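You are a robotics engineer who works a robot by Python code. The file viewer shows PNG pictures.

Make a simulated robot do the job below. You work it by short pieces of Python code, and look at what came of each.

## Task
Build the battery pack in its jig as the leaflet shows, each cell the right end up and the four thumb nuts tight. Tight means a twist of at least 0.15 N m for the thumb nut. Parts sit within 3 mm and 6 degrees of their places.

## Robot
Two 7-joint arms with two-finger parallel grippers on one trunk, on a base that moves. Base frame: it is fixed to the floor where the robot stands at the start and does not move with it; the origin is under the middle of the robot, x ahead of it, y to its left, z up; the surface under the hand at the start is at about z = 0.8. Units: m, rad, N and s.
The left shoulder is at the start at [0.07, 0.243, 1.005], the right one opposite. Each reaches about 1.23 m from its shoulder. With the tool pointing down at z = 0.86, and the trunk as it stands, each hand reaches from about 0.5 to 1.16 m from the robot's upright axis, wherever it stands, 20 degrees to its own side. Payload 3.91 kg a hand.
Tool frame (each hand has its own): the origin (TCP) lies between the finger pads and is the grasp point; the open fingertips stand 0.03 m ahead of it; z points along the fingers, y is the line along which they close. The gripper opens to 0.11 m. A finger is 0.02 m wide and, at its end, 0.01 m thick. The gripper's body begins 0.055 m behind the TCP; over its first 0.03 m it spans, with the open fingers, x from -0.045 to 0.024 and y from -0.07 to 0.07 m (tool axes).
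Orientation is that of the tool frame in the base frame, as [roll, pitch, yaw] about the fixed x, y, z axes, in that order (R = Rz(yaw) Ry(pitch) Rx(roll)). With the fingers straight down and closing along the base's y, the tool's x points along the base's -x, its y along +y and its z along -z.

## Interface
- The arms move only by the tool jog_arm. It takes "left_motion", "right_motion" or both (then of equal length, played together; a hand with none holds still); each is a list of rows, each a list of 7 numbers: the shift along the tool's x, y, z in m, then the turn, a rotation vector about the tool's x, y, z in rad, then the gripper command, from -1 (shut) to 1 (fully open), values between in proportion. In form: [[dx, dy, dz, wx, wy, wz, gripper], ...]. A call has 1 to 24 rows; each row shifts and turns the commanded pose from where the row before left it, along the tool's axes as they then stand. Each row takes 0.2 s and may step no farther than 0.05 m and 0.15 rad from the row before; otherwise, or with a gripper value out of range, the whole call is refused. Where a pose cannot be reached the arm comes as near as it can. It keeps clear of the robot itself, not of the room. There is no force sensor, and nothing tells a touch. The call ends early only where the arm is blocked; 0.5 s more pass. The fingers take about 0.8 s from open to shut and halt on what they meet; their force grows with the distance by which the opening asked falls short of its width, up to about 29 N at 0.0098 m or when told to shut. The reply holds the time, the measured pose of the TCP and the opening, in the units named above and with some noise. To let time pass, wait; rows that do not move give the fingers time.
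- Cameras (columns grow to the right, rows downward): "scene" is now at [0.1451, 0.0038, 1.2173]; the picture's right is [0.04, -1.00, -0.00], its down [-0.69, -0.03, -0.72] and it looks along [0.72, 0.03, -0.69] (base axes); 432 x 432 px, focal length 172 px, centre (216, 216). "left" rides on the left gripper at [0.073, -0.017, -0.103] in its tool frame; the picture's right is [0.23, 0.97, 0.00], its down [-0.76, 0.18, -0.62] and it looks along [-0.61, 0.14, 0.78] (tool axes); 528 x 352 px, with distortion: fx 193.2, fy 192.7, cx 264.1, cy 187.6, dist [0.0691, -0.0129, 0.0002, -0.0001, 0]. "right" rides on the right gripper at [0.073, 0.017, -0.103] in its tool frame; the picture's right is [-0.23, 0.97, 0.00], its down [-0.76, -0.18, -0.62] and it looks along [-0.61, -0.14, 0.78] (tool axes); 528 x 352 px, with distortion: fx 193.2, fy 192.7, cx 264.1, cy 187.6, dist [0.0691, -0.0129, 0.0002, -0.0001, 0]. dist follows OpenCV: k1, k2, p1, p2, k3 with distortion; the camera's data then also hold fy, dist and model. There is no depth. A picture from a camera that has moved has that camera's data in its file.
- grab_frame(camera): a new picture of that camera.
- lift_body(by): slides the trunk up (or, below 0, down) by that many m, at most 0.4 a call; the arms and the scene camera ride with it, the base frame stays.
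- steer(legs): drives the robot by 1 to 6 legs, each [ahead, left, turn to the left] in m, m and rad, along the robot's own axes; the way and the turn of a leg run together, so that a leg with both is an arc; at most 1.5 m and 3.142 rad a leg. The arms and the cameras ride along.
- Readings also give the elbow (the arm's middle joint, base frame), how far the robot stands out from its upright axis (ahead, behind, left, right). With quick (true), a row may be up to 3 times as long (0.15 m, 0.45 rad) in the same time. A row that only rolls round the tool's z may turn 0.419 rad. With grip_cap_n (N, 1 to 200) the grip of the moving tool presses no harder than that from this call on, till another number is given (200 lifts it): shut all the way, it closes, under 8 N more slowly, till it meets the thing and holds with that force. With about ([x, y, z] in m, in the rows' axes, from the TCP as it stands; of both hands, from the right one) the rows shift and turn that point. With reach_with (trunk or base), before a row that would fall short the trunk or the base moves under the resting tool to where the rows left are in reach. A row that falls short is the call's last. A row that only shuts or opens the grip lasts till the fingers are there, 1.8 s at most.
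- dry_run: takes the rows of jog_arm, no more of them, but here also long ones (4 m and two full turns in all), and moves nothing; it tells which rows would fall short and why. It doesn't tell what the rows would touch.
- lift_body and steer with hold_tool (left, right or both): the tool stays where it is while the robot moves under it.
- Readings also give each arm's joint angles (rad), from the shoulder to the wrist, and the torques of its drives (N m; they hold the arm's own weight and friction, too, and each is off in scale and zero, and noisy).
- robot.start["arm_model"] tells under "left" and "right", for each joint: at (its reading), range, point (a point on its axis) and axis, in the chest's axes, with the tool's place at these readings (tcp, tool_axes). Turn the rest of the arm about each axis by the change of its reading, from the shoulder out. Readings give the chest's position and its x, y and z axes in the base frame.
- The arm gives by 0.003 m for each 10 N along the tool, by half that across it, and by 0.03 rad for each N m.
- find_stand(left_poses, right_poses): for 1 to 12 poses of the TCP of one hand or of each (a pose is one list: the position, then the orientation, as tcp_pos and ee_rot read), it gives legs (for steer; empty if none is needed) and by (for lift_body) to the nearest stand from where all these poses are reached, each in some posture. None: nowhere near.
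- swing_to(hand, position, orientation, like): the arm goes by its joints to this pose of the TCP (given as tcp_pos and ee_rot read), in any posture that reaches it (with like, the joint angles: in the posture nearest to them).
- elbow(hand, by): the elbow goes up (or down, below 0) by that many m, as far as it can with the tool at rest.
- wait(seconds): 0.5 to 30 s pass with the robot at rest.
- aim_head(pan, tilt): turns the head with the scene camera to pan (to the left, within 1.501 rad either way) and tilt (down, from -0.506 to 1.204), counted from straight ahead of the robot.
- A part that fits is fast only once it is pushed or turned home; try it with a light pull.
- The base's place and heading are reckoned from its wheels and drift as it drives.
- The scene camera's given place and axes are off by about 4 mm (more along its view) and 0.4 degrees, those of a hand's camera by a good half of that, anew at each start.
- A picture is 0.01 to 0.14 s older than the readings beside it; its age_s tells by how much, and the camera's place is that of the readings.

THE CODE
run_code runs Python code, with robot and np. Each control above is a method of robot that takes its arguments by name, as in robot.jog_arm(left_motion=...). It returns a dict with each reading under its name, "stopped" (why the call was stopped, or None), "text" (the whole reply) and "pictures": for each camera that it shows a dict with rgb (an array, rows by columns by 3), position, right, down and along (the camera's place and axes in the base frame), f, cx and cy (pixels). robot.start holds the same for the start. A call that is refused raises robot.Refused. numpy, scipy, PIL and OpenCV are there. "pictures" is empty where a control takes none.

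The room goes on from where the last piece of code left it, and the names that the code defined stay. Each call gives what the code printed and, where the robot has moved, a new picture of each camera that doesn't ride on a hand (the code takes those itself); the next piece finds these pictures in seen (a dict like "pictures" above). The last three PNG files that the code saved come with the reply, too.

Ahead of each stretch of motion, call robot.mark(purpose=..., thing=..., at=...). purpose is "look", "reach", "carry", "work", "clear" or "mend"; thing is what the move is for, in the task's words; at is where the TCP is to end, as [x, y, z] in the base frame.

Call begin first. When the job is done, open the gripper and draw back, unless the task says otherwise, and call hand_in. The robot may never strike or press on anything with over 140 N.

Request:
begin()

```text
The code runs in /workdir/runs/start0.
time_s: 0.0
left_tcp_pos: [0.7041, 0.2434, 1.0628]
left_ee_rot: [3.141, -0.001, -3.142]
left_grip_width: 0.1099
left_joint angles: [1.62, 0.841, -1.126, 1.881, 1.756, -2.012, 1.089]
left_joint torques: [37.92, -1.88, 17.44, -3.79, 0.03, -0.12, 0.05]
left_elbow: [0.4526, 0.6226, 1.0407]
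right_tcp_pos: [0.6651, -0.1855, 1.1154]
right_ee_rot: [-3.141, -0.001, -3.141]
right_grip_width: 0.1099
right_joint angles: [1.738, 0.773, -1.164, 1.911, -1.265, 2.012, -1.911]
right_joint torques: [44.6, -3.54, 18.15, -3.72, 0.18, 0.45, -0.31]
right_elbow: [0.4728, -0.5977, 1.0867]
trunk travel left (down, up): [-0.45, 0.49]
robot x, y, heading: [-0.0012, -0.0007, 0.002]
stands out: [0.767, 0.27, 0.718, 0.688]
chest position: [0.0093, -0.0, 1.0048]
chest axes: [[1.0, 0.0, -0.0096], [0.0, 1.0, -0.0003], [0.0096, 0.0003, 1.0]]
head pan, tilt: [0.042, 0.757]
at 0 s; pictures: scene
```

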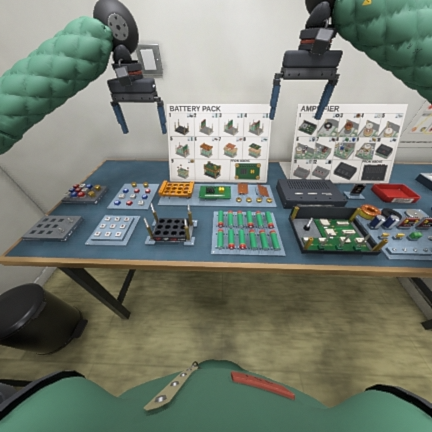

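```python
from PIL import Image
import cv2, json
print(robot.start.keys())
print(robot.start['arm_model'])
def save(p,name,scale=1,crop=None):
    im=Image.fromarray(np.asarray(p['rgb']).astype(np.uint8))
    if crop: im=im.crop(crop)
    if scale!=1: im=im.resize((int(im.width*scale),int(im.height*scale)),Image.LANCZOS)
    im.save(name)
P={}
for c in ['scene','left','right']:
    r=robot.grab_frame(camera=c)
    p=r['pictures'][c]; P[c]=p
    print(c,{k:v for k,v in p.items() if k!='rgb'})
save(P['scene'],'s.png',4,(0,80,432,290))
save(P['left'],'l.png',2)
save(P['right'],'r.png',2)
```

```text
dict_keys(['stopped', 'text', 'time_s', 'left_tcp_pos', 'left_ee_rot', 'left_grip_width', 'left_joint angles', 'left_joint torques', 'left_elbow', 'right_tcp_pos', 'right_ee_rot', 'right_grip_width', 'right_joint angles', 'right_joint torques', 'right_elbow', 'trunk travel left (down, up)', 'robot x, y, heading', 'stands out', 'chest position', 'chest axes', 'head pan, tilt', 'pictures', 'arm_model'])
{'left': {'at': [1.62054, 0.84125, -1.12626, 1.88216, 1.75528, -2.01236, 1.08856], 'range': [[-1.15192, 2.96706], [-0.40143, 2.56563], [-2.56563, 2.56563], [0.03491, 2.51327], [-2.86234, 2.86234], [-2.00713, 2.00713], [-3.00197, 3.00197]], 'point': [[0.0603, 0.1555, 0.0014], [0.0603, 0.2422, 0.0014], [0.1683, 0.3631, 0.0079], [0.4441, 0.623, 0.0403], [0.5407, 0.5145, 0.1164], [0.6804, 0.2425, 0.2639], [0.6814, 0.2425, 0.2089]], 'axis': [[0.0, -1.0, -0.0003], [-0.0593, -0.0003, 0.9982], [-0.6653, -0.7455, -0.0398], [0.3736, -0.2864, -0.8823], [-0.4115, 0.8013, -0.4343], [-0.8858, -0.4638, -0.0165], [-0.0182, -0.0008, 0.9998]], 'slides': [False, False, False, False, False, False, False], 'tcp': [0.6839, 0.2427, 0.0739], 'tool_axes': [[-0.9998, 0.0, -0.0182], [-0.0001, 1.0, 0.0008],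 [0.0182, 0.0008, -0.9998]]}, 'right': {'at': [1.73887, 0.77318, -1.16413, 1.91114, -1.26606, 2.01149, -1.91044], 'range': [[-1.15192, 2.96706], [-0.40143, 2.56563], [-2.56563, 2.56563], [0.03491, 2.51327], [-2.86234, 2.86234], [-2.00713, 2.00713], [-3.00197, 3.00197]], 'point': [[0.0603, -0.1562, 0.0013], [0.0603, -0.2428, 0.0012], [0.1746, -0.3561, 0.0217], [0.4622, -0.5961, 0.0882], [0.5407, -0.4762, 0.1679], [0.6405, -0.1868, 0.3145], [0.6415, -0.1868, 0.2595]], 'axis': [[0.0, -1.0, -0.0003], [0.1768, 0.0003, -0.9842], [0.7045, -0.6984, 0.1263], [-0.4343, -0.2834, 0.855], [0.294, 0.8526, 0.4319], [-0.9425, 0.3337, -0.0172], [0.0183, -0.0001, -0.9998]], 'slides': [False, False, False, False, False, False, False], 'tcp': [0.644, -0.1868, 0.1245], 'tool_axes': [[-0.9998, 0.0007, -0.0183], [0.0007, 1.0, -0.0001], [0.0183, -0.0001, -0.9998]]}}
scene {'position': array([0.1451, 0.0038, 1.2173]), 'right': array([ 4.110e-02, -9.992e-01, -1.000e-04]), 'down': array([-0.6931, -0.0285, -0.7203]), 'along': array([ 0.7196,  0.0297, -0.6937]), 'f': 172.4, 'cx': 216.0, 'cy': 216.0, 'age_s': 0.033}
left {'position': array([0.6313, 0.2269, 1.1667]), 'right': array([-2.274e-01,  9.738e-01,  2.000e-04]), 'down': array([0.7627, 0.178 , 0.6217]), 'along': array([ 0.6055,  0.1414, -0.7832]), 'f': 193.2, 'cx': 264.1, 'cy': 187.6, 'fy': 192.7, 'dist': array([ 0.0691, -0.0129,  0.0002, -0.0001,  0.    ]), 'model': 'radial', 'age_s': 0.017}
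right {'position': array([ 0.5925, -0.1697,  1.2184]), 'right': array([2.288e-01, 9.735e-01, 4.000e-04]), 'down': array([ 0.7618, -0.1793,  0.6225]), 'along': array([ 0.6062, -0.1421, -0.7825]), 'f': 193.2, 'cx': 264.1, 'cy': 187.6, 'fy': 192.7, 'dist': array([ 0.0691, -0.0129,  0.0002, -0.0001,  0.    ]), 'model': 'radial', 'age_s': 0.027}
at 0 s; pictures: s.png, l.png, r.png
```

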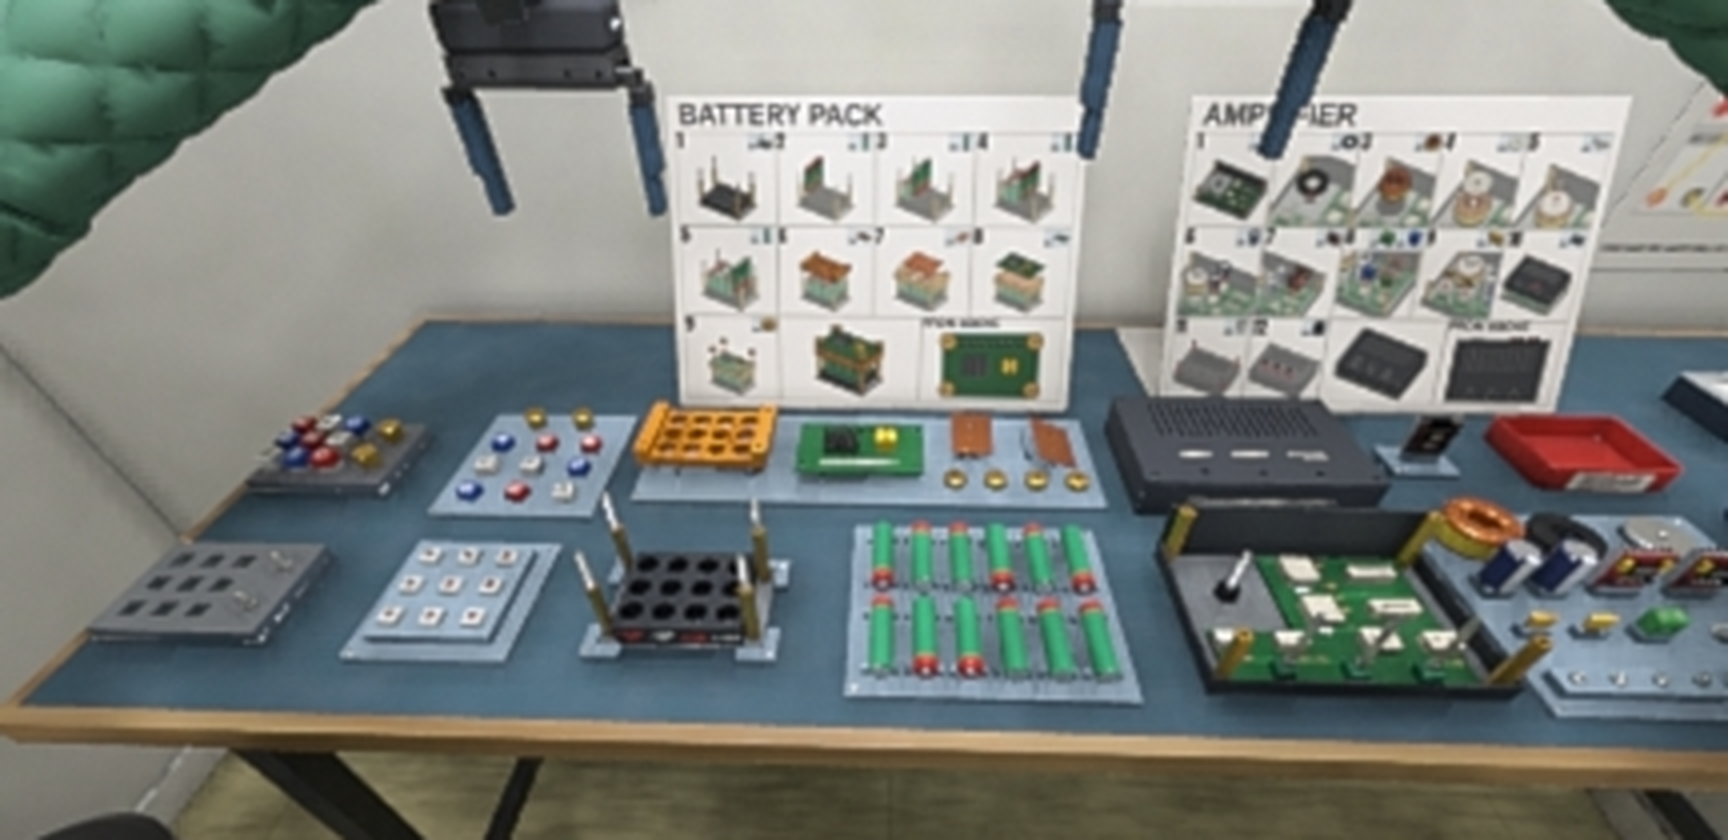

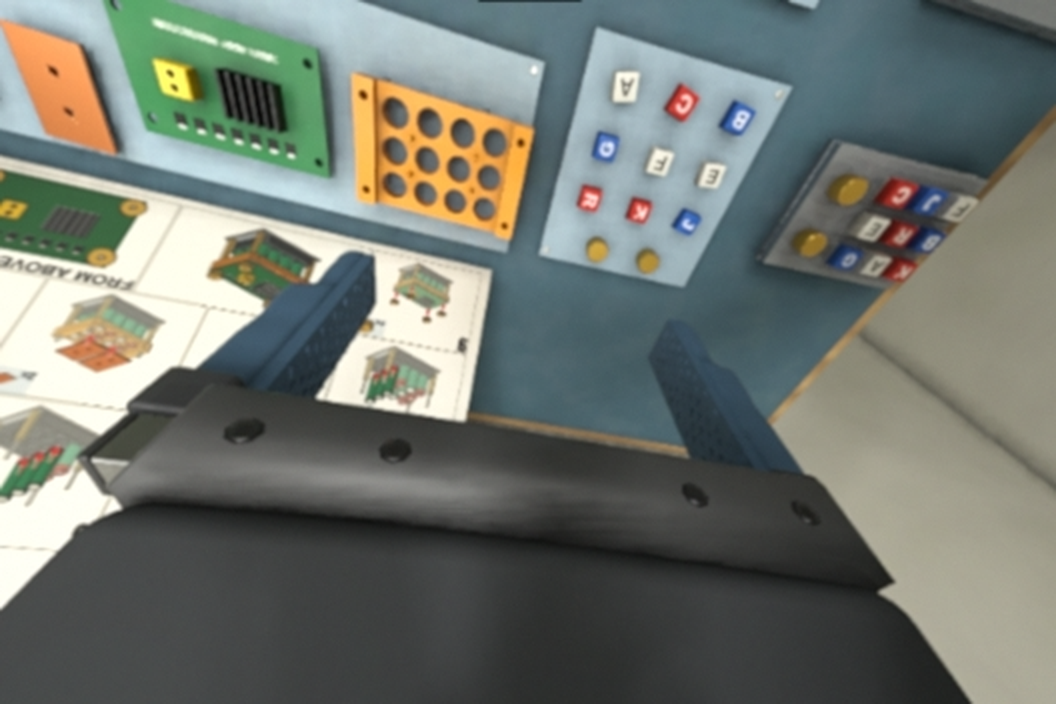

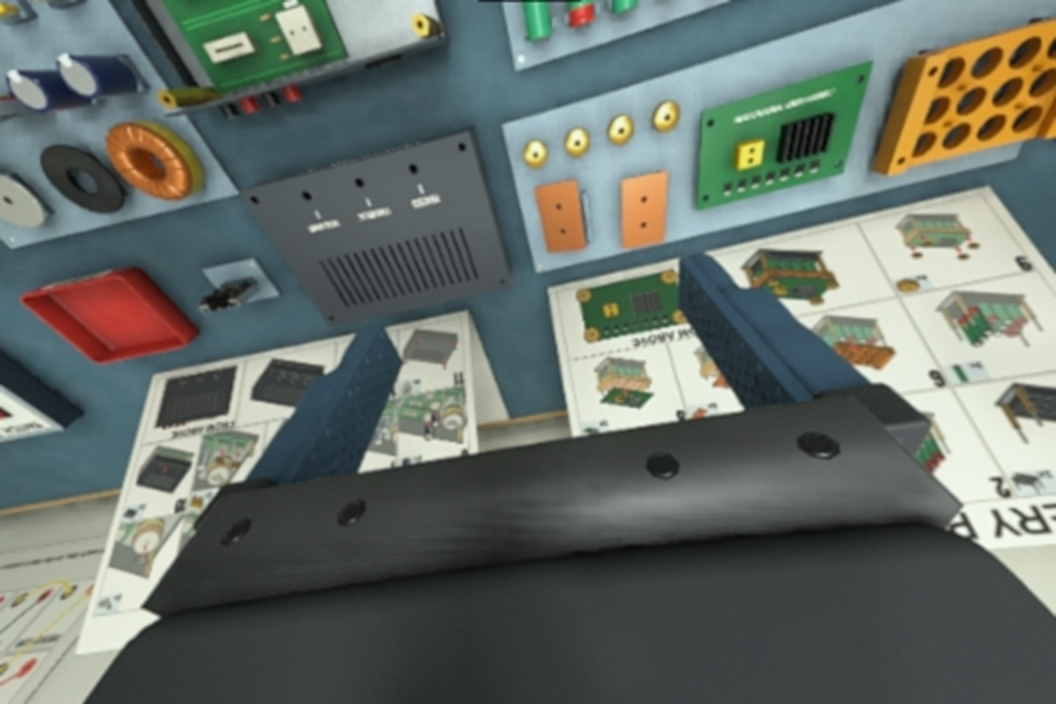

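```python
def grab(c,n=6):
    ims=[];
    for i in range(n):
        p=robot.grab_frame(camera=c)['pictures'][c]
        ims.append(np.asarray(p['rgb']).astype(np.float32))
    p=dict(p); p['rgb']=np.mean(ims,0); p['ims']=ims
    return p
for c in ['scene','left','right']:
    P[c]=grab(c,10)
print(np.std(P['scene']['ims'],0).mean(), np.std(P['left']['ims'],0).mean())
def zoom(p,name,crop,scale,rot=False,sharp=0.0):
    a=np.asarray(p['rgb']).astype(np.float32)[crop[1]:crop[3],crop[0]:crop[2]]
    a=cv2.resize(a,None,fx=scale,fy=scale,interpolation=cv2.INTER_CUBIC)
    if sharp: a=a+sharp*(a-cv2.GaussianBlur(a,(0,0),scale*1.0))
    if rot: a=a[::-1,::-1]
    Image.fromarray(np.clip(a,0,255).astype(np.uint8)).save(name)
zoom(P['scene'],'s.png',(160,98,280,188),12,sharp=0.8)
zoom(P['scene'],'s2.png',(135,172,295,262),10,sharp=0.8)
zoom(P['left'],'l.png',(0,0,280,280),5,rot=True,sharp=0.8)
```

```text
0.7062125 4.3084483
at 0 s; pictures: s.png, s2.png, l.png
```

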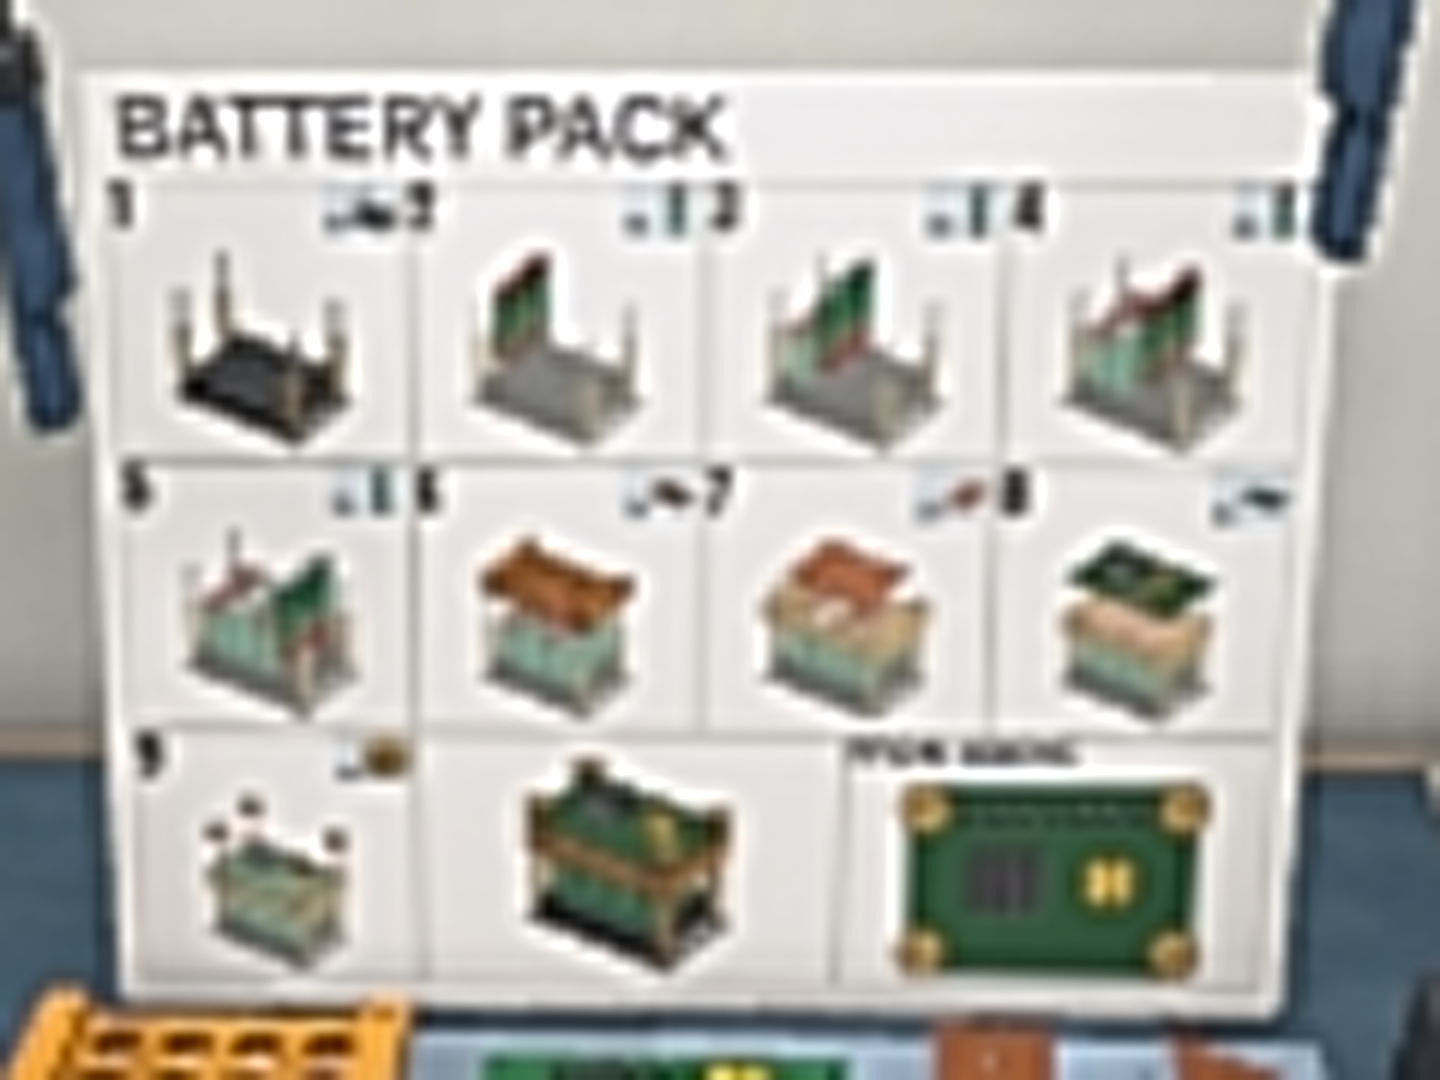

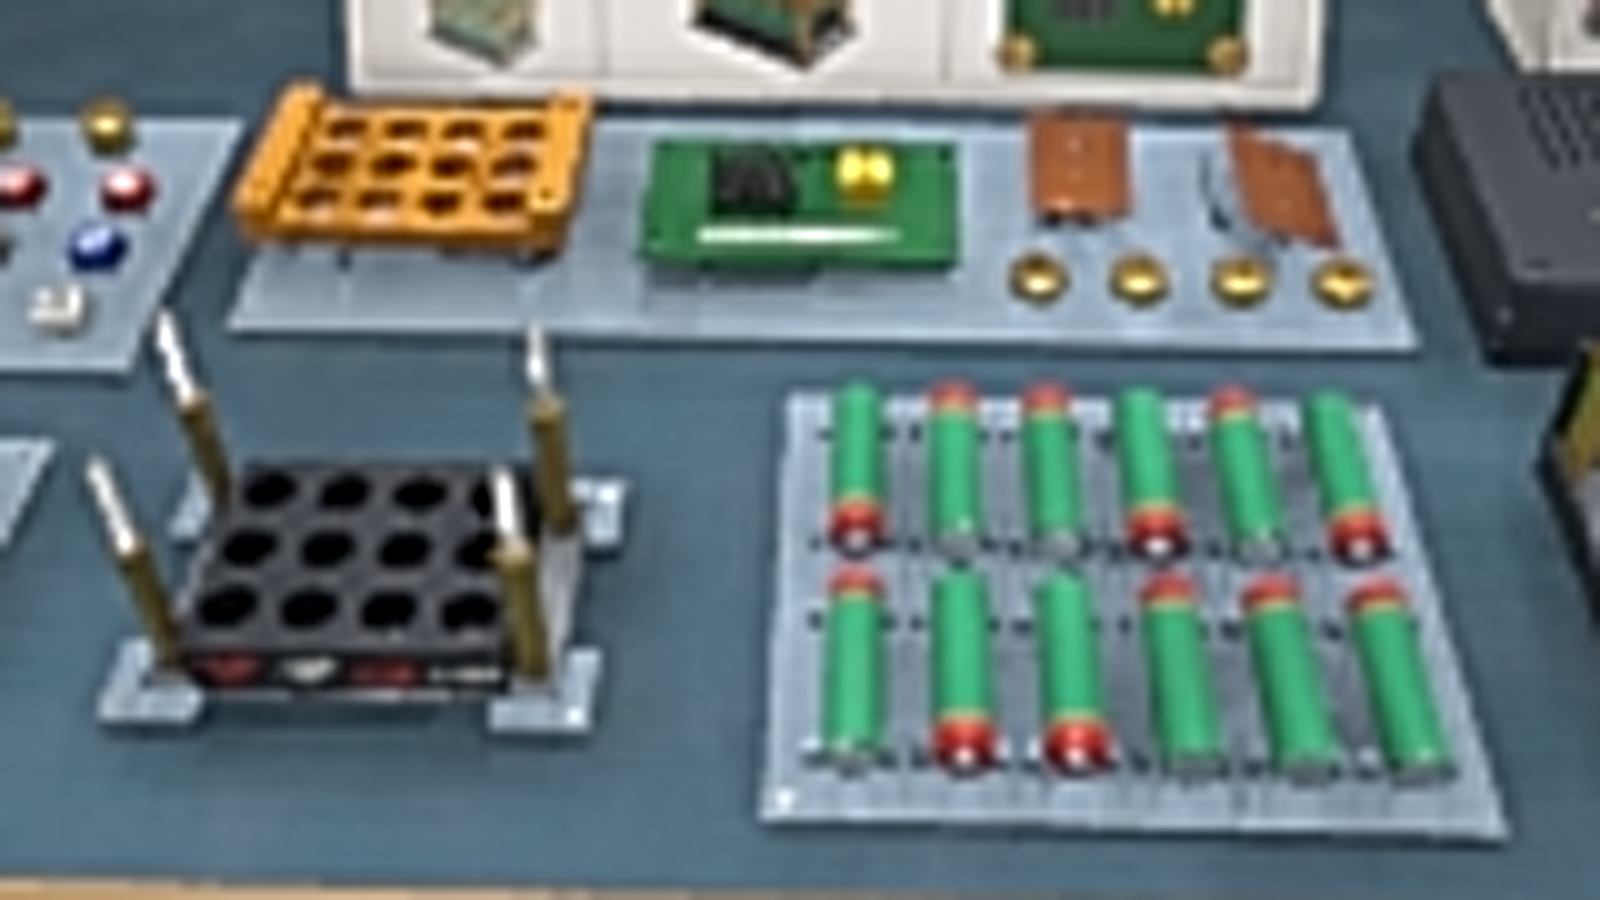

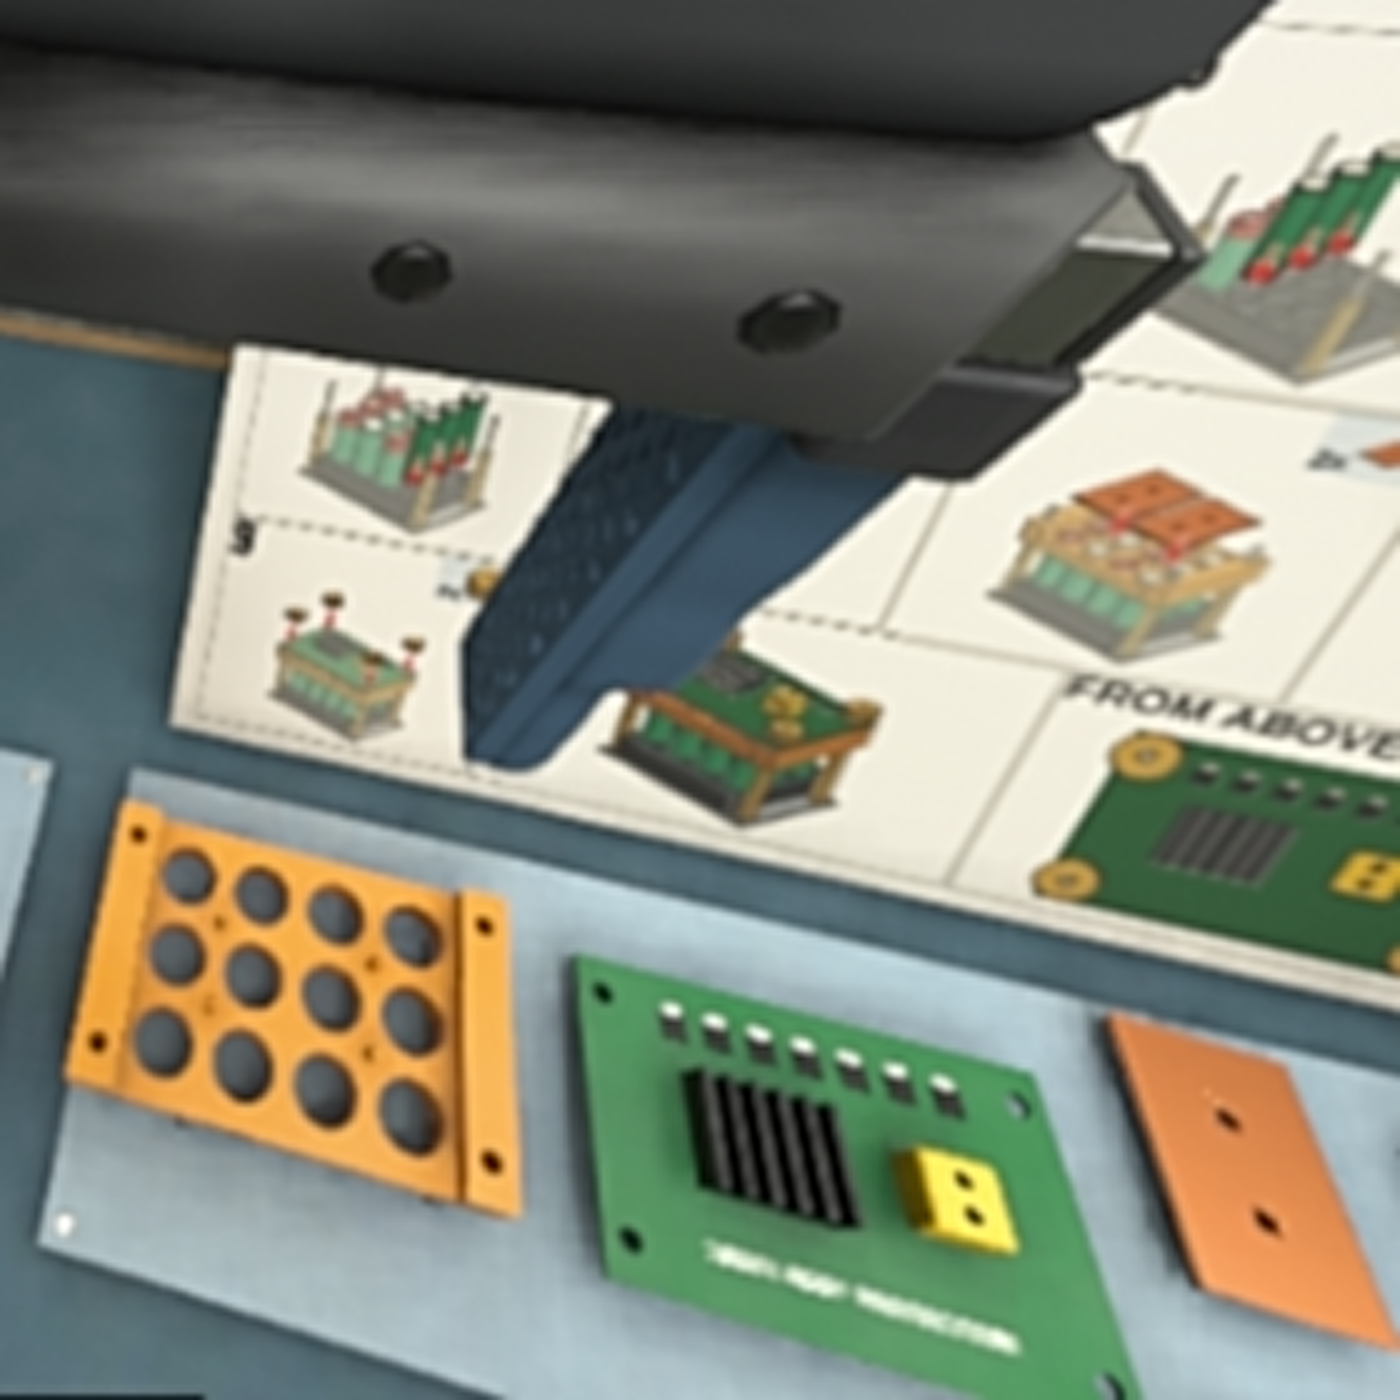

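```python
from scipy.spatial.transform import Rotation as Rot
from scipy.optimize import least_squares
np.set_printoptions(precision=4,suppress=True,linewidth=160)
def camR(p):
    M=np.array([p['right'],p['down'],p['along']],float).T
    U,_,Vt=np.linalg.svd(M); return U@Vt
def proj(p,X):
    X=np.asarray(X,float); c=(X-p['position'])@camR(p)
    x=c[...,0]/c[...,2]; y=c[...,1]/c[...,2]
    if 'dist' in p:
        k1,k2,p1,p2,k3=p['dist']; r2=x*x+y*y; s=1+k1*r2+k2*r2*r2
        x,y=x*s+2*p1*x*y+p2*(r2+2*x*x), y*s+p1*(r2+2*y*y)+2*p2*x*y
    return np.stack([p['cx']+p['f']*x,p['cy']+p.get('fy',p['f'])*y],-1)
def ray(p,uv):
    uv=np.asarray(uv,float)
    xd=(uv[...,0]-p['cx'])/p['f']; yd=(uv[...,1]-p['cy'])/p.get('fy',p['f'])
    x,y=xd.copy(),yd.copy()
    if 'dist' in p:
        k1,k2,p1,p2,k3=p['dist']
        for i in range(30):
            r2=x*x+y*y; s=1+k1*r2+k2*r2*r2
            x=(xd-(2*p1*x*y+p2*(r2+2*x*x)))/s; y=(yd-(p1*(r2+2*y*y)+2*p2*x*y))/s
    d=np.stack([x,y,np.ones_like(x)],-1)@camR(p).T
    return d/np.linalg.norm(d,axis=-1,keepdims=True)
def onz(p,uv,z):
    d=ray(p,uv); t=(z-p['position'][2])/d[...,2]
    return p['position']+d*np.asarray(t)[...,None]
def tri(obs):
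    A=np.zeros((3,3));b=np.zeros(3)
    for p,uv in obs:
        d=ray(p,uv);M=np.eye(3)-np.outer(d,d);A+=M;b+=M@p['position']
    X=np.linalg.solve(A,b)
    return X,[np.round(proj(p,X)-np.array(uv),1) for p,uv in obs]
def gz(p,name,crop,scale,pts=None,step=10,sharp=0.5,lines=None,gamma=1.0):
    # zoom with pixel ticks (pixel centres at integers)
    a=np.asarray(p['rgb']).astype(np.float32)[crop[1]:crop[3],crop[0]:crop[2]]
    a=cv2.resize(a,None,fx=scale,fy=scale,interpolation=cv2.INTER_CUBIC)
    if sharp: a=a+sharp*(a-cv2.GaussianBlur(a,(0,0),scale*1.0))
    a=np.clip(a,0,255)
    if gamma!=1: a=255*(a/255)**gamma
    a=np.ascontiguousarray(a.astype(np.uint8))
    T=lambda q:(int(round((q[0]-crop[0]+0.5)*scale-0.5)),int(round((q[1]-crop[1]+0.5)*scale-0.5)))
    for u in range((crop[0]//step+1)*step,crop[2],step):
        x=T((u,0))[0]; cv2.line(a,(x,0),(x,8),(255,255,0),1); cv2.putText(a,str(u),(x-12,22),0,0.42,(255,255,0),1)
    for v in range((crop[1]//step+1)*step,crop[3],step):
        y=T((0,v))[1]; cv2.line(a,(0,y),(8,y),(255,255,0),1); cv2.putText(a,str(v),(10,y+4),0,0.42,(255,255,0),1)
    if pts is not None:
        for q in np.reshape(pts,(-1,2)): cv2.drawMarker(a,T(q),(255,0,255),cv2.MARKER_CROSS,9,1)
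    if lines is not None:
        for L in lines:
            cv2.polylines(a,[np.array([T(q) for q in L],np.int32)],False,(0,255,255),1,cv2.LINE_AA)
    Image.fromarray(a).save(name)
def ortho(p,name,xr,yr,z,res=0.0003,gamma=1.0,pts=None,grid=0.01,ret=False):
    xs=np.arange(xr[1],xr[0],-res); ys=np.arange(yr[1],yr[0],-res)
    X,Y=np.meshgrid(xs,ys,indexing='ij')
    uv=proj(p,np.stack([X,Y,np.full_like(X,z)],-1)).astype(np.float32)
    a=cv2.remap(np.asarray(p['rgb']).astype(np.float32),uv[...,0],uv[...,1],cv2.INTER_CUBIC)
    a=np.clip(a,0,255)
    if ret: return a,xs,ys
    a=np.ascontiguousarray((255*(a/255)**gamma).astype(np.uint8))
    for x in np.arange(np.ceil(xr[0]/grid)*grid,xr[1],grid):
        r=int(round((xr[1]-x)/res)); cv2.line(a,(0,r),(8,r),(255,255,0),1); cv2.putText(a,'%.3f'%x,(10,r+4),0,0.38,(255,255,0),1)
    for y in np.arange(np.ceil(yr[0]/grid)*grid,yr[1],grid):
        c=int(round((yr[1]-y)/res)); cv2.line(a,(c,0),(c,8),(255,255,0),1); cv2.putText(a,'%.0f'%(y*1000),(c-12,22),0,0.38,(255,255,0),1)
    if pts is not None:
        for q in pts: cv2.drawMarker(a,(int(round((yr[1]-q[1])/res)),int(round((xr[1]-q[0])/res))),(255,0,255),cv2.MARKER_CROSS,11,1)
    Image.fromarray(a).save(name)
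P0=dict(P)
gz(P['right'],'r.png',(240,0,528,150),6)
gz(P['left'],'l.png',(0,0,288,150),6)
gz(P['scene'],'s.png',(135,172,295,262),11)
```

```text
at 0 s; pictures: r.png, l.png, s.png
```

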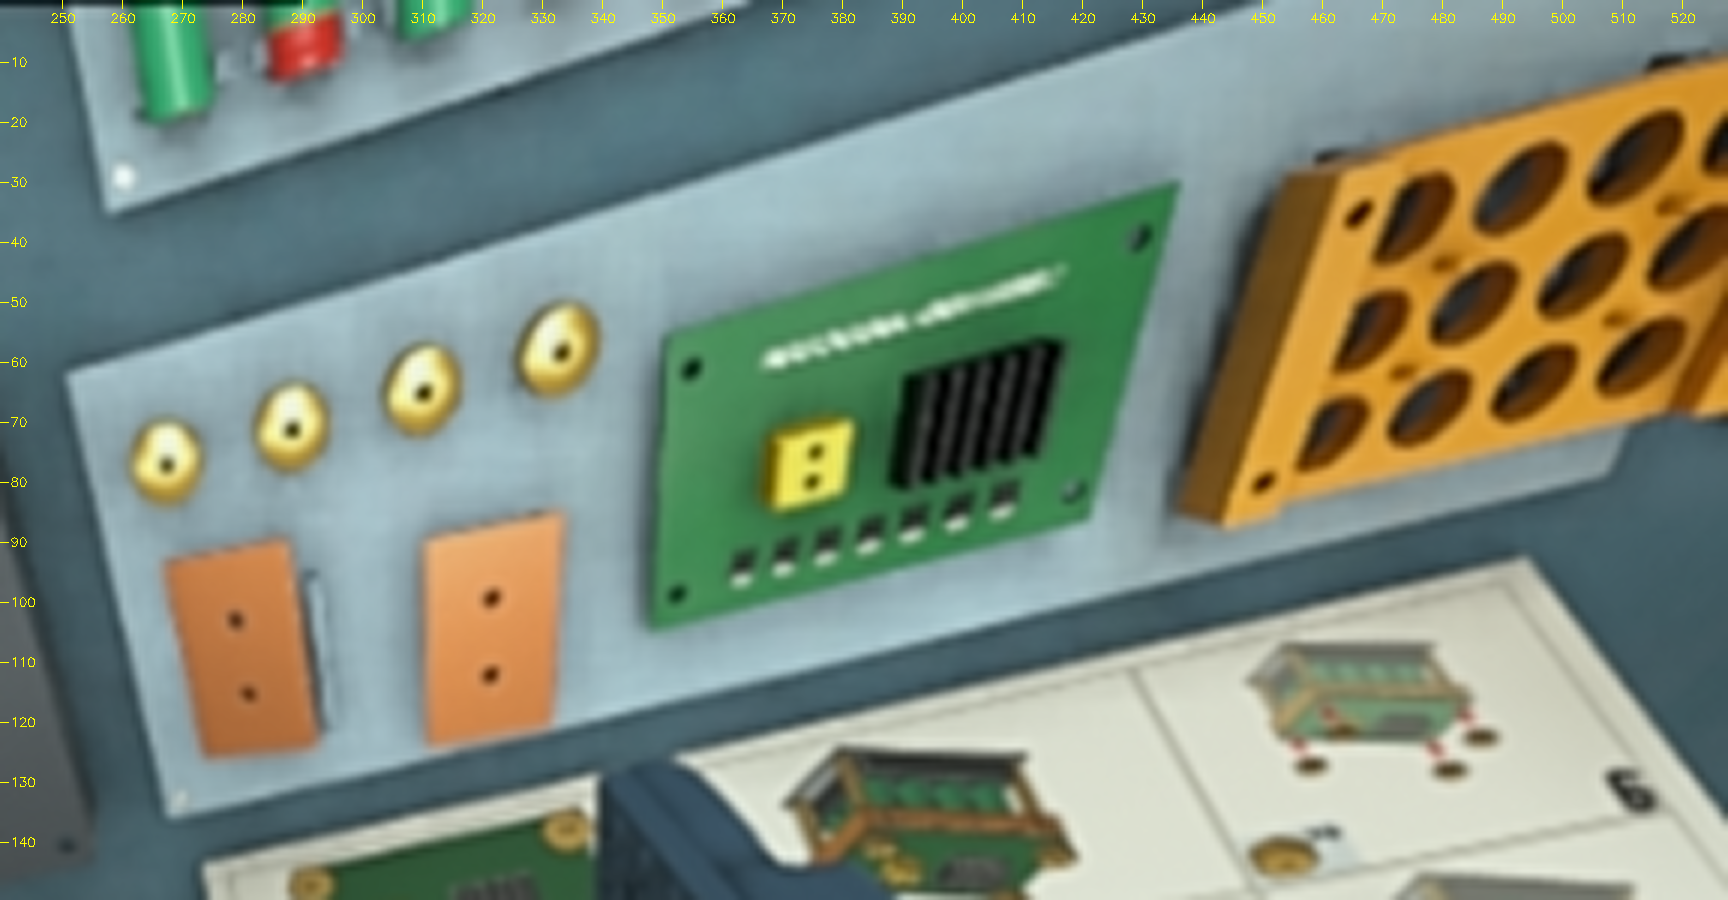

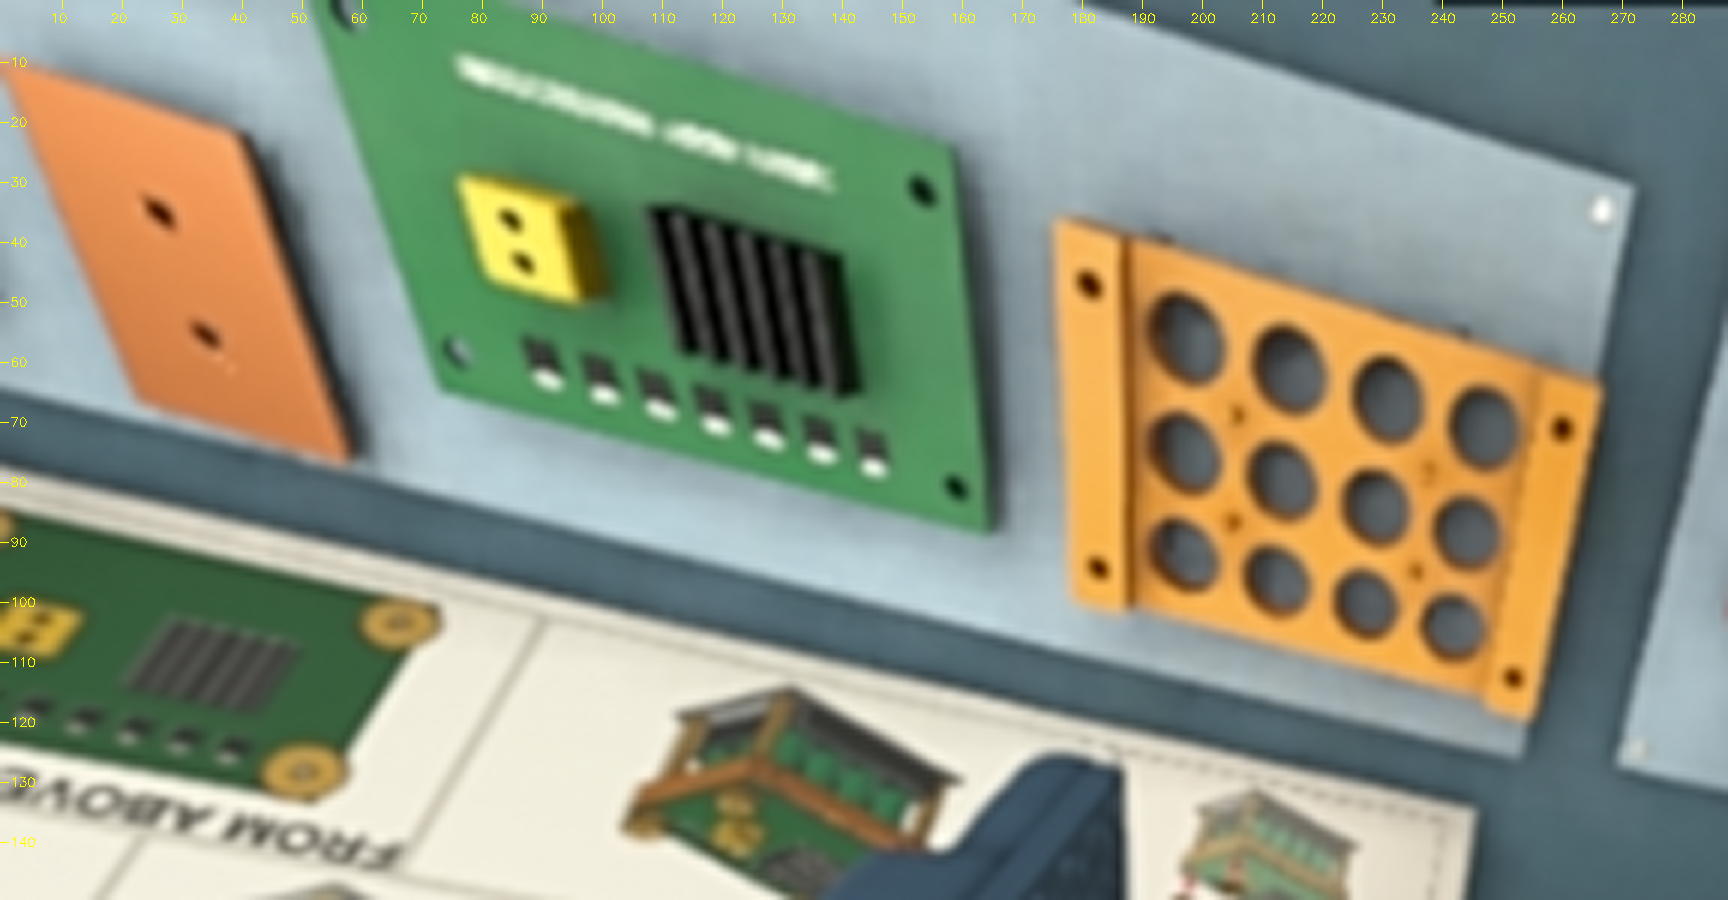

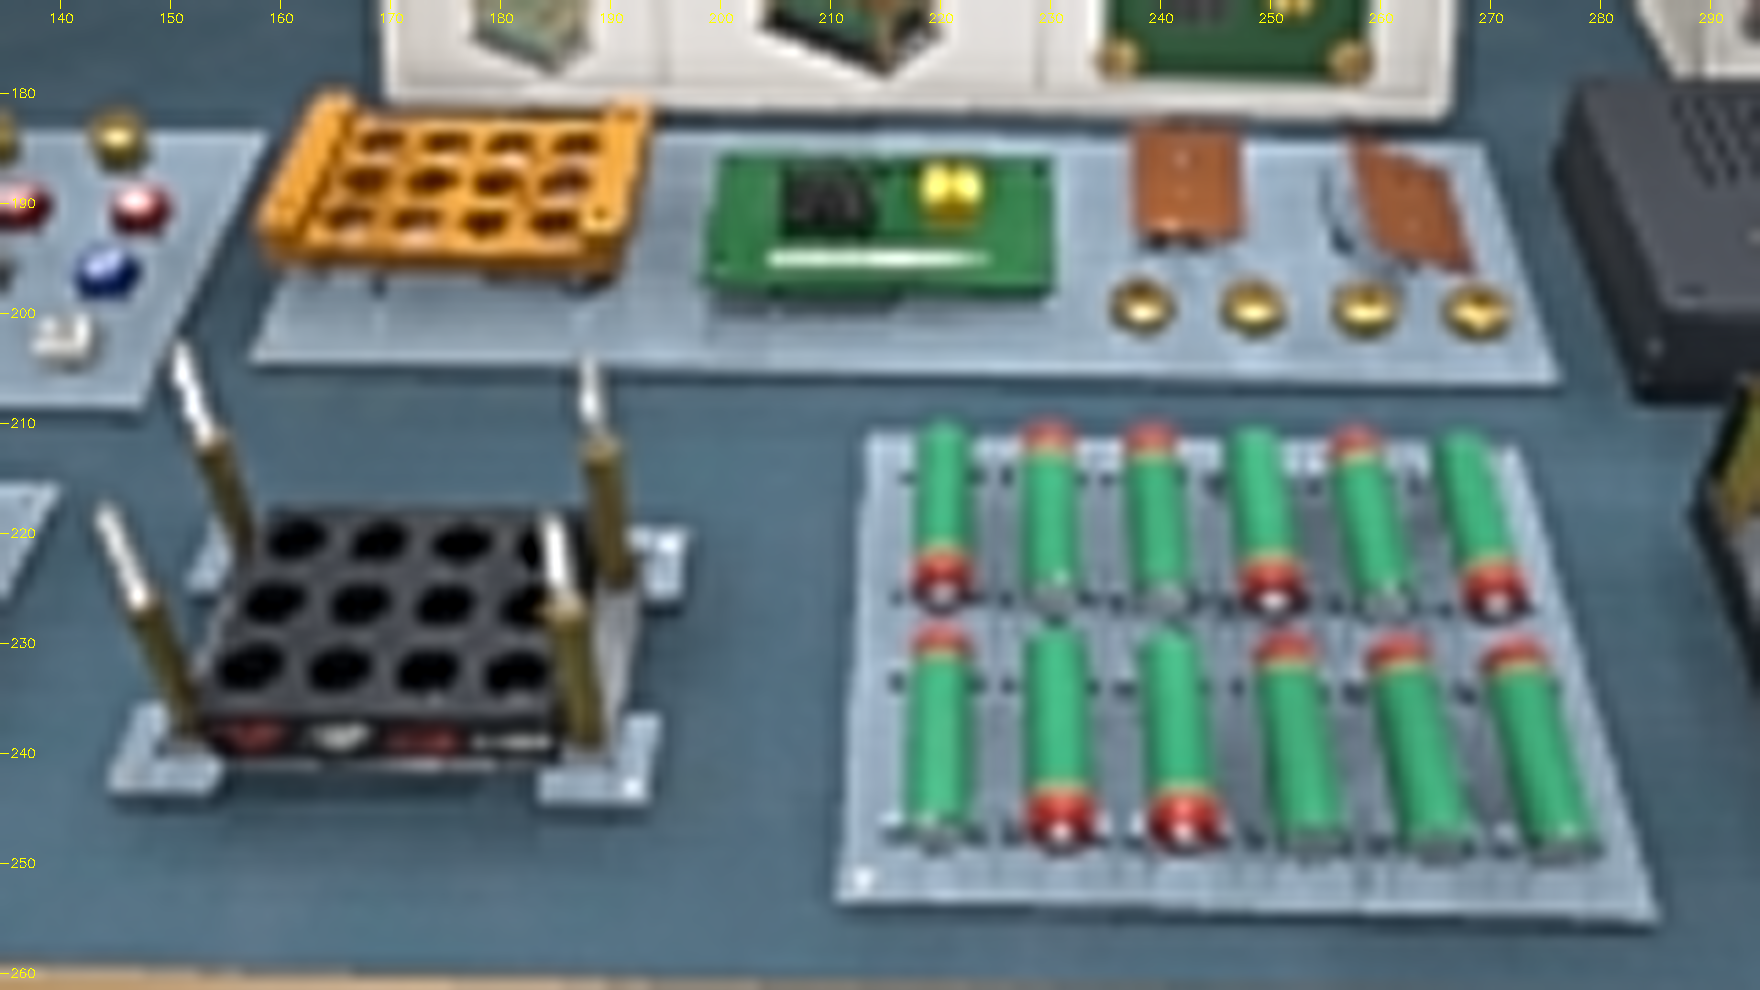

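```python
S,L,R_=P0['scene'],P0['left'],P0['right']
pts={
'pcb h near-left':[(L,(153.3,31.3)),(R_,(429.5,39.2))],
'pcb h far-left':[(L,(159,81)),(R_,(418.5,81.5))],
'pcb h far-right':[(L,(76,58.3)),(R_,(352.5,98.7))],
'or h near-right':[(L,(181.2,47)),(R_,(466,35.2))],
'or h far-right':[(L,(182.8,94.3)),(R_,(450.2,80.2))],
'cu1 h near':[(L,(26.2,35)),(R_,(321.5,99.3))],
'cu1 h far':[(L,(34,55.5)),(R_,(321.3,112))],
'mat near right':[(S,(276.2,206.3)),(R_,(250.7,61.8))],
'mat far right':[(S,(269.3,184.5)),(R_,(267.7,136))],
'mat near left':[(S,(157.2,204.3)),(L,(272,30.5))],
'mat far left':[(R_,(508,78)),(L,(253.3,125.8))],
'tray far right':[(S,(272.5,212)),(R_,(257.3,35.3))],
'nut1':[(S,(238.3,199.5)),(R_,(333.2,58.3))],
'nut4':[(S,(268.8,199.8)),(R_,(267.3,77))],
'cu2 near right':[(S,(268.5,196.2)),(R_,(267,93))],
'cu2 near left':[(S,(259.2,193.3)),(R_,(288,89.3))],
'cu2 far left':[(S,(256.8,183.8)),(R_,(293,124))],
'cu2 far right':[(S,(266,187)),(R_,(273.7,126))],
'cu1 near left':[(S,(237.7,193.3)),(R_,(333.7,85))],
'cu1 near right':[(S,(247.6,193.3)),(R_,(310.3,89.5))],
}
for k,o in pts.items():
    X,e=tri(o); print(k,X,e)
```

```text
pcb h near-left [0.6701 0.0812 0.8175] [array([-0. , -0.1]), array([-0. ,  0.1])]
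pcb h far-left [0.7304 0.0811 0.8173] [array([ 0. , -0.2]), array([-0. ,  0.1])]
pcb h far-right [ 0.7303 -0.0289  0.8174] [array([0. , 0.1]), array([ 0. , -0.1])]
or h near-right [0.6759 0.1215 0.833 ] [array([ 0. , -0.2]), array([-0.1,  0.2])]
or h far-right [0.7361 0.1209 0.8331] [array([ 0., -0.]), array([-0.,  0.])]
cu1 h near [ 0.7183 -0.085   0.8141] [array([-0. , -0.1]), array([0. , 0.1])]
cu1 h far [ 0.7422 -0.0863  0.8141] [array([-0. , -0.1]), array([0. , 0.1])]
mat near right [ 0.6307 -0.1993  0.8061] [array([0.9, 0.2]), array([1.9, 0.3])]
mat far right [ 0.7706 -0.1995  0.8069] [array([0.8, 0.2]), array([1.6, 0.2])]
mat near left [0.6294 0.2406 0.8033] [array([ 0.7, -0.2]), array([ 1.7, -0.5])]
mat far left [0.7694 0.2383 0.8037] [array([-0.1,  0.4]), array([ 0.1, -0.3])]
tray far right [ 0.5991 -0.1794  0.8062] [array([0.9, 0.2]), array([1.8, 0.3])]
nut1 [ 0.6587 -0.0609  0.8107] [array([0.5, 0.2]), array([1.1, 0.2])]
nut4 [ 0.6585 -0.1758  0.8132] [array([0.9, 0.2]), array([1.8, 0.3])]
cu2 near right [ 0.685  -0.1811  0.8097] [array([1.1, 0.3]), array([2.2, 0.3])]
cu2 near left [ 0.685  -0.1424  0.8222] [array([0.9, 0.3]), array([1.9, 0.3])]
cu2 far left [ 0.7514 -0.1419  0.8211] [array([0.8, 0.3]), array([1.7, 0.3])]
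cu2 far right [ 0.7515 -0.1822  0.8069] [array([0.8, 0.2]), array([1.5, 0.2])]
cu1 near left [ 0.7006 -0.0601  0.809 ] [array([0.2, 0.1]), array([0.6, 0.1])]
cu1 near right [ 0.698  -0.1008  0.811 ] [array([0.8, 0.4]), array([1.9, 0.3])]
at 0 s; pictures: none, as the robot has not moved
```

```python
def adj(p,d):
    q=dict(p); M=Rot.from_rotvec(d[3:]).as_matrix()
    q['position']=p['position']+d[:3]
    for k in ['right','down','along']: q[k]=M@np.asarray(p[k])
    return q
keys=list(pts)
def res(v):
    cams={id(S):adj(S,v[:6]),id(L):adj(L,v[6:12]),id(R_):adj(R_,v[12:18])}
    X=v[18:].reshape(-1,3); r=[]
    for k,x in zip(keys,X):
        for p,uv in pts[k]: r+=list((proj(cams[id(p)],x)-uv)/0.35)
    r+=list(v[:3]/0.004)+list(v[3:6]/0.007)+list(v[6:9]/0.002)+list(v[9:12]/0.004)+list(v[12:15]/0.002)+list(v[15:18]/0.004)
    m=[X[keys.index(k)][2] for k in keys if k.startswith('mat') or k.startswith('tray')]
    r+=list((np.array(m)-np.mean(m))/0.0003)
    return np.array(r)
v0=np.concatenate([np.zeros(18)]+[tri(pts[k])[0] for k in keys])
sol=least_squares(res,v0,loss='soft_l1'); v=sol.x
print(v[:18].reshape(3,6))
for k,x in zip(keys,v[18:].reshape(-1,3)): print(k,x)
S2=adj(S,v[:6])
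ortho(S2,'s.png',(0.42,0.66),(-0.22,0.27),0.82,res=0.0003,grid=0.02)
# arm model
AM=robot.start['arm_model']
def fk(hand,q,full=False):
    m=AM[hand]; Rm=np.eye(3); t=np.zeros(3); Ps=[];As=[]
    for i in range(7):
        a=np.array(m['axis'][i]);a=a/np.linalg.norm(a);pt=np.array(m['point'][i])
        Ps.append(Rm@pt+t);As.append(Rm@a)
        Ri=Rot.from_rotvec(a*(q[i]-m['at'][i])).as_matrix()
        t=Rm@(pt-Ri@pt)+t; Rm=Rm@Ri
    pos=Rm@np.array(m['tcp'])+t; Rt=Rm@np.array(m['tool_axes']).T
    return (pos,Rt,np.array(Ps),np.array(As)) if full else (pos,Rt)
st=robot.start
for h in ['left','right']:
    pos,Rt=fk(h,st[h+'_joint angles']); C=np.array(st['chest axes']).T
    print(C@pos+st['chest position'],st[h+'_tcp_pos'],Rot.from_matrix(C@Rt).as_euler('xyz'))
print(st['text'])
```

```text
[[-0.0006 -0.0011  0.001   0.0034  0.0007 -0.0099]
 [-0.     -0.      0.0001 -0.0005  0.0004  0.0012]
 [ 0.0002  0.0003 -0.0003  0.0011 -0.0009  0.0001]]
pcb h near-left [0.6702 0.0814 0.8185]
pcb h far-left [0.7304 0.0814 0.8182]
pcb h far-right [ 0.7303 -0.0285  0.8182]
or h near-right [0.676  0.1216 0.8339]
or h far-right [0.736  0.121  0.8339]
cu1 h near [ 0.7184 -0.0845  0.8151]
cu1 h far [ 0.7423 -0.0857  0.815 ]
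mat near right [ 0.6302 -0.2017  0.805 ]
mat far right [ 0.7706 -0.2023  0.805 ]
mat near left [0.6302 0.2381 0.805 ]
mat far left [0.7691 0.2381 0.805 ]
tray far right [ 0.5986 -0.1815  0.805 ]
nut1 [ 0.6581 -0.0626  0.8122]
nut4 [ 0.6579 -0.178   0.8127]
cu2 near right [ 0.6841 -0.1841  0.8092]
cu2 near left [ 0.6841 -0.1449  0.8225]
cu2 far left [ 0.75   -0.1444  0.8221]
cu2 far right [ 0.7506 -0.1846  0.8069]
cu1 near left [ 0.7001 -0.0611  0.8103]
cu1 near right [ 0.6969 -0.1035  0.8121]
[0.6943 0.2427 1.0719] [0.7041, 0.2434, 1.0628] [-3.1409  0.0075 -3.1406]
[ 0.6544 -0.1867  1.1227] [0.6651, -0.1855, 1.1154] [-3.1411  0.0068 -3.1412]
time_s: 0.0
left_tcp_pos: [0.7041, 0.2434, 1.0628]
left_ee_rot: [3.141, -0.001, -3.142]
left_grip_width: 0.1099
left_joint angles: [1.62, 0.841, -1.126, 1.881, 1.756, -2.012, 1.089]
left_joint torques: [37.92, -1.88, 17.44, -3.79, 0.03, -0.12, 0.05]
left_elbow: [0.4526, 0.6226, 1.0407]
right_tcp_pos: [0.6651, -0.1855, 1.1154]
right_ee_rot: [-3.141, -0.001, -3.141]
right_grip_width: 0.1099
right_joint angles: [1.738, 0.773, -1.164, 1.911, -1.265, 2.012, -1.911]
right_joint torques: [44.6, -3.54, 18.15, -3.72, 0.18, 0.45, -0.31]
right_elbow: [0.4728, -0.5977, 1.0867]
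trunk travel left (down, up): [-0.45, 0.49]
robot x, y, heading: [-0.0012, -0.0007, 0.002]
stands out: [0.767, 0.27, 0.718, 0.688]
chest position: [0.0093, -0.0, 1.0048]
chest axes: [[1.0, 0.0, -0.0096], [0.0, 1.0, -0.0003], [0.0096, 0.0003, 1.0]]
head pan, tilt: [0.042, 0.757]
at 0 s; pictures: s.png
```

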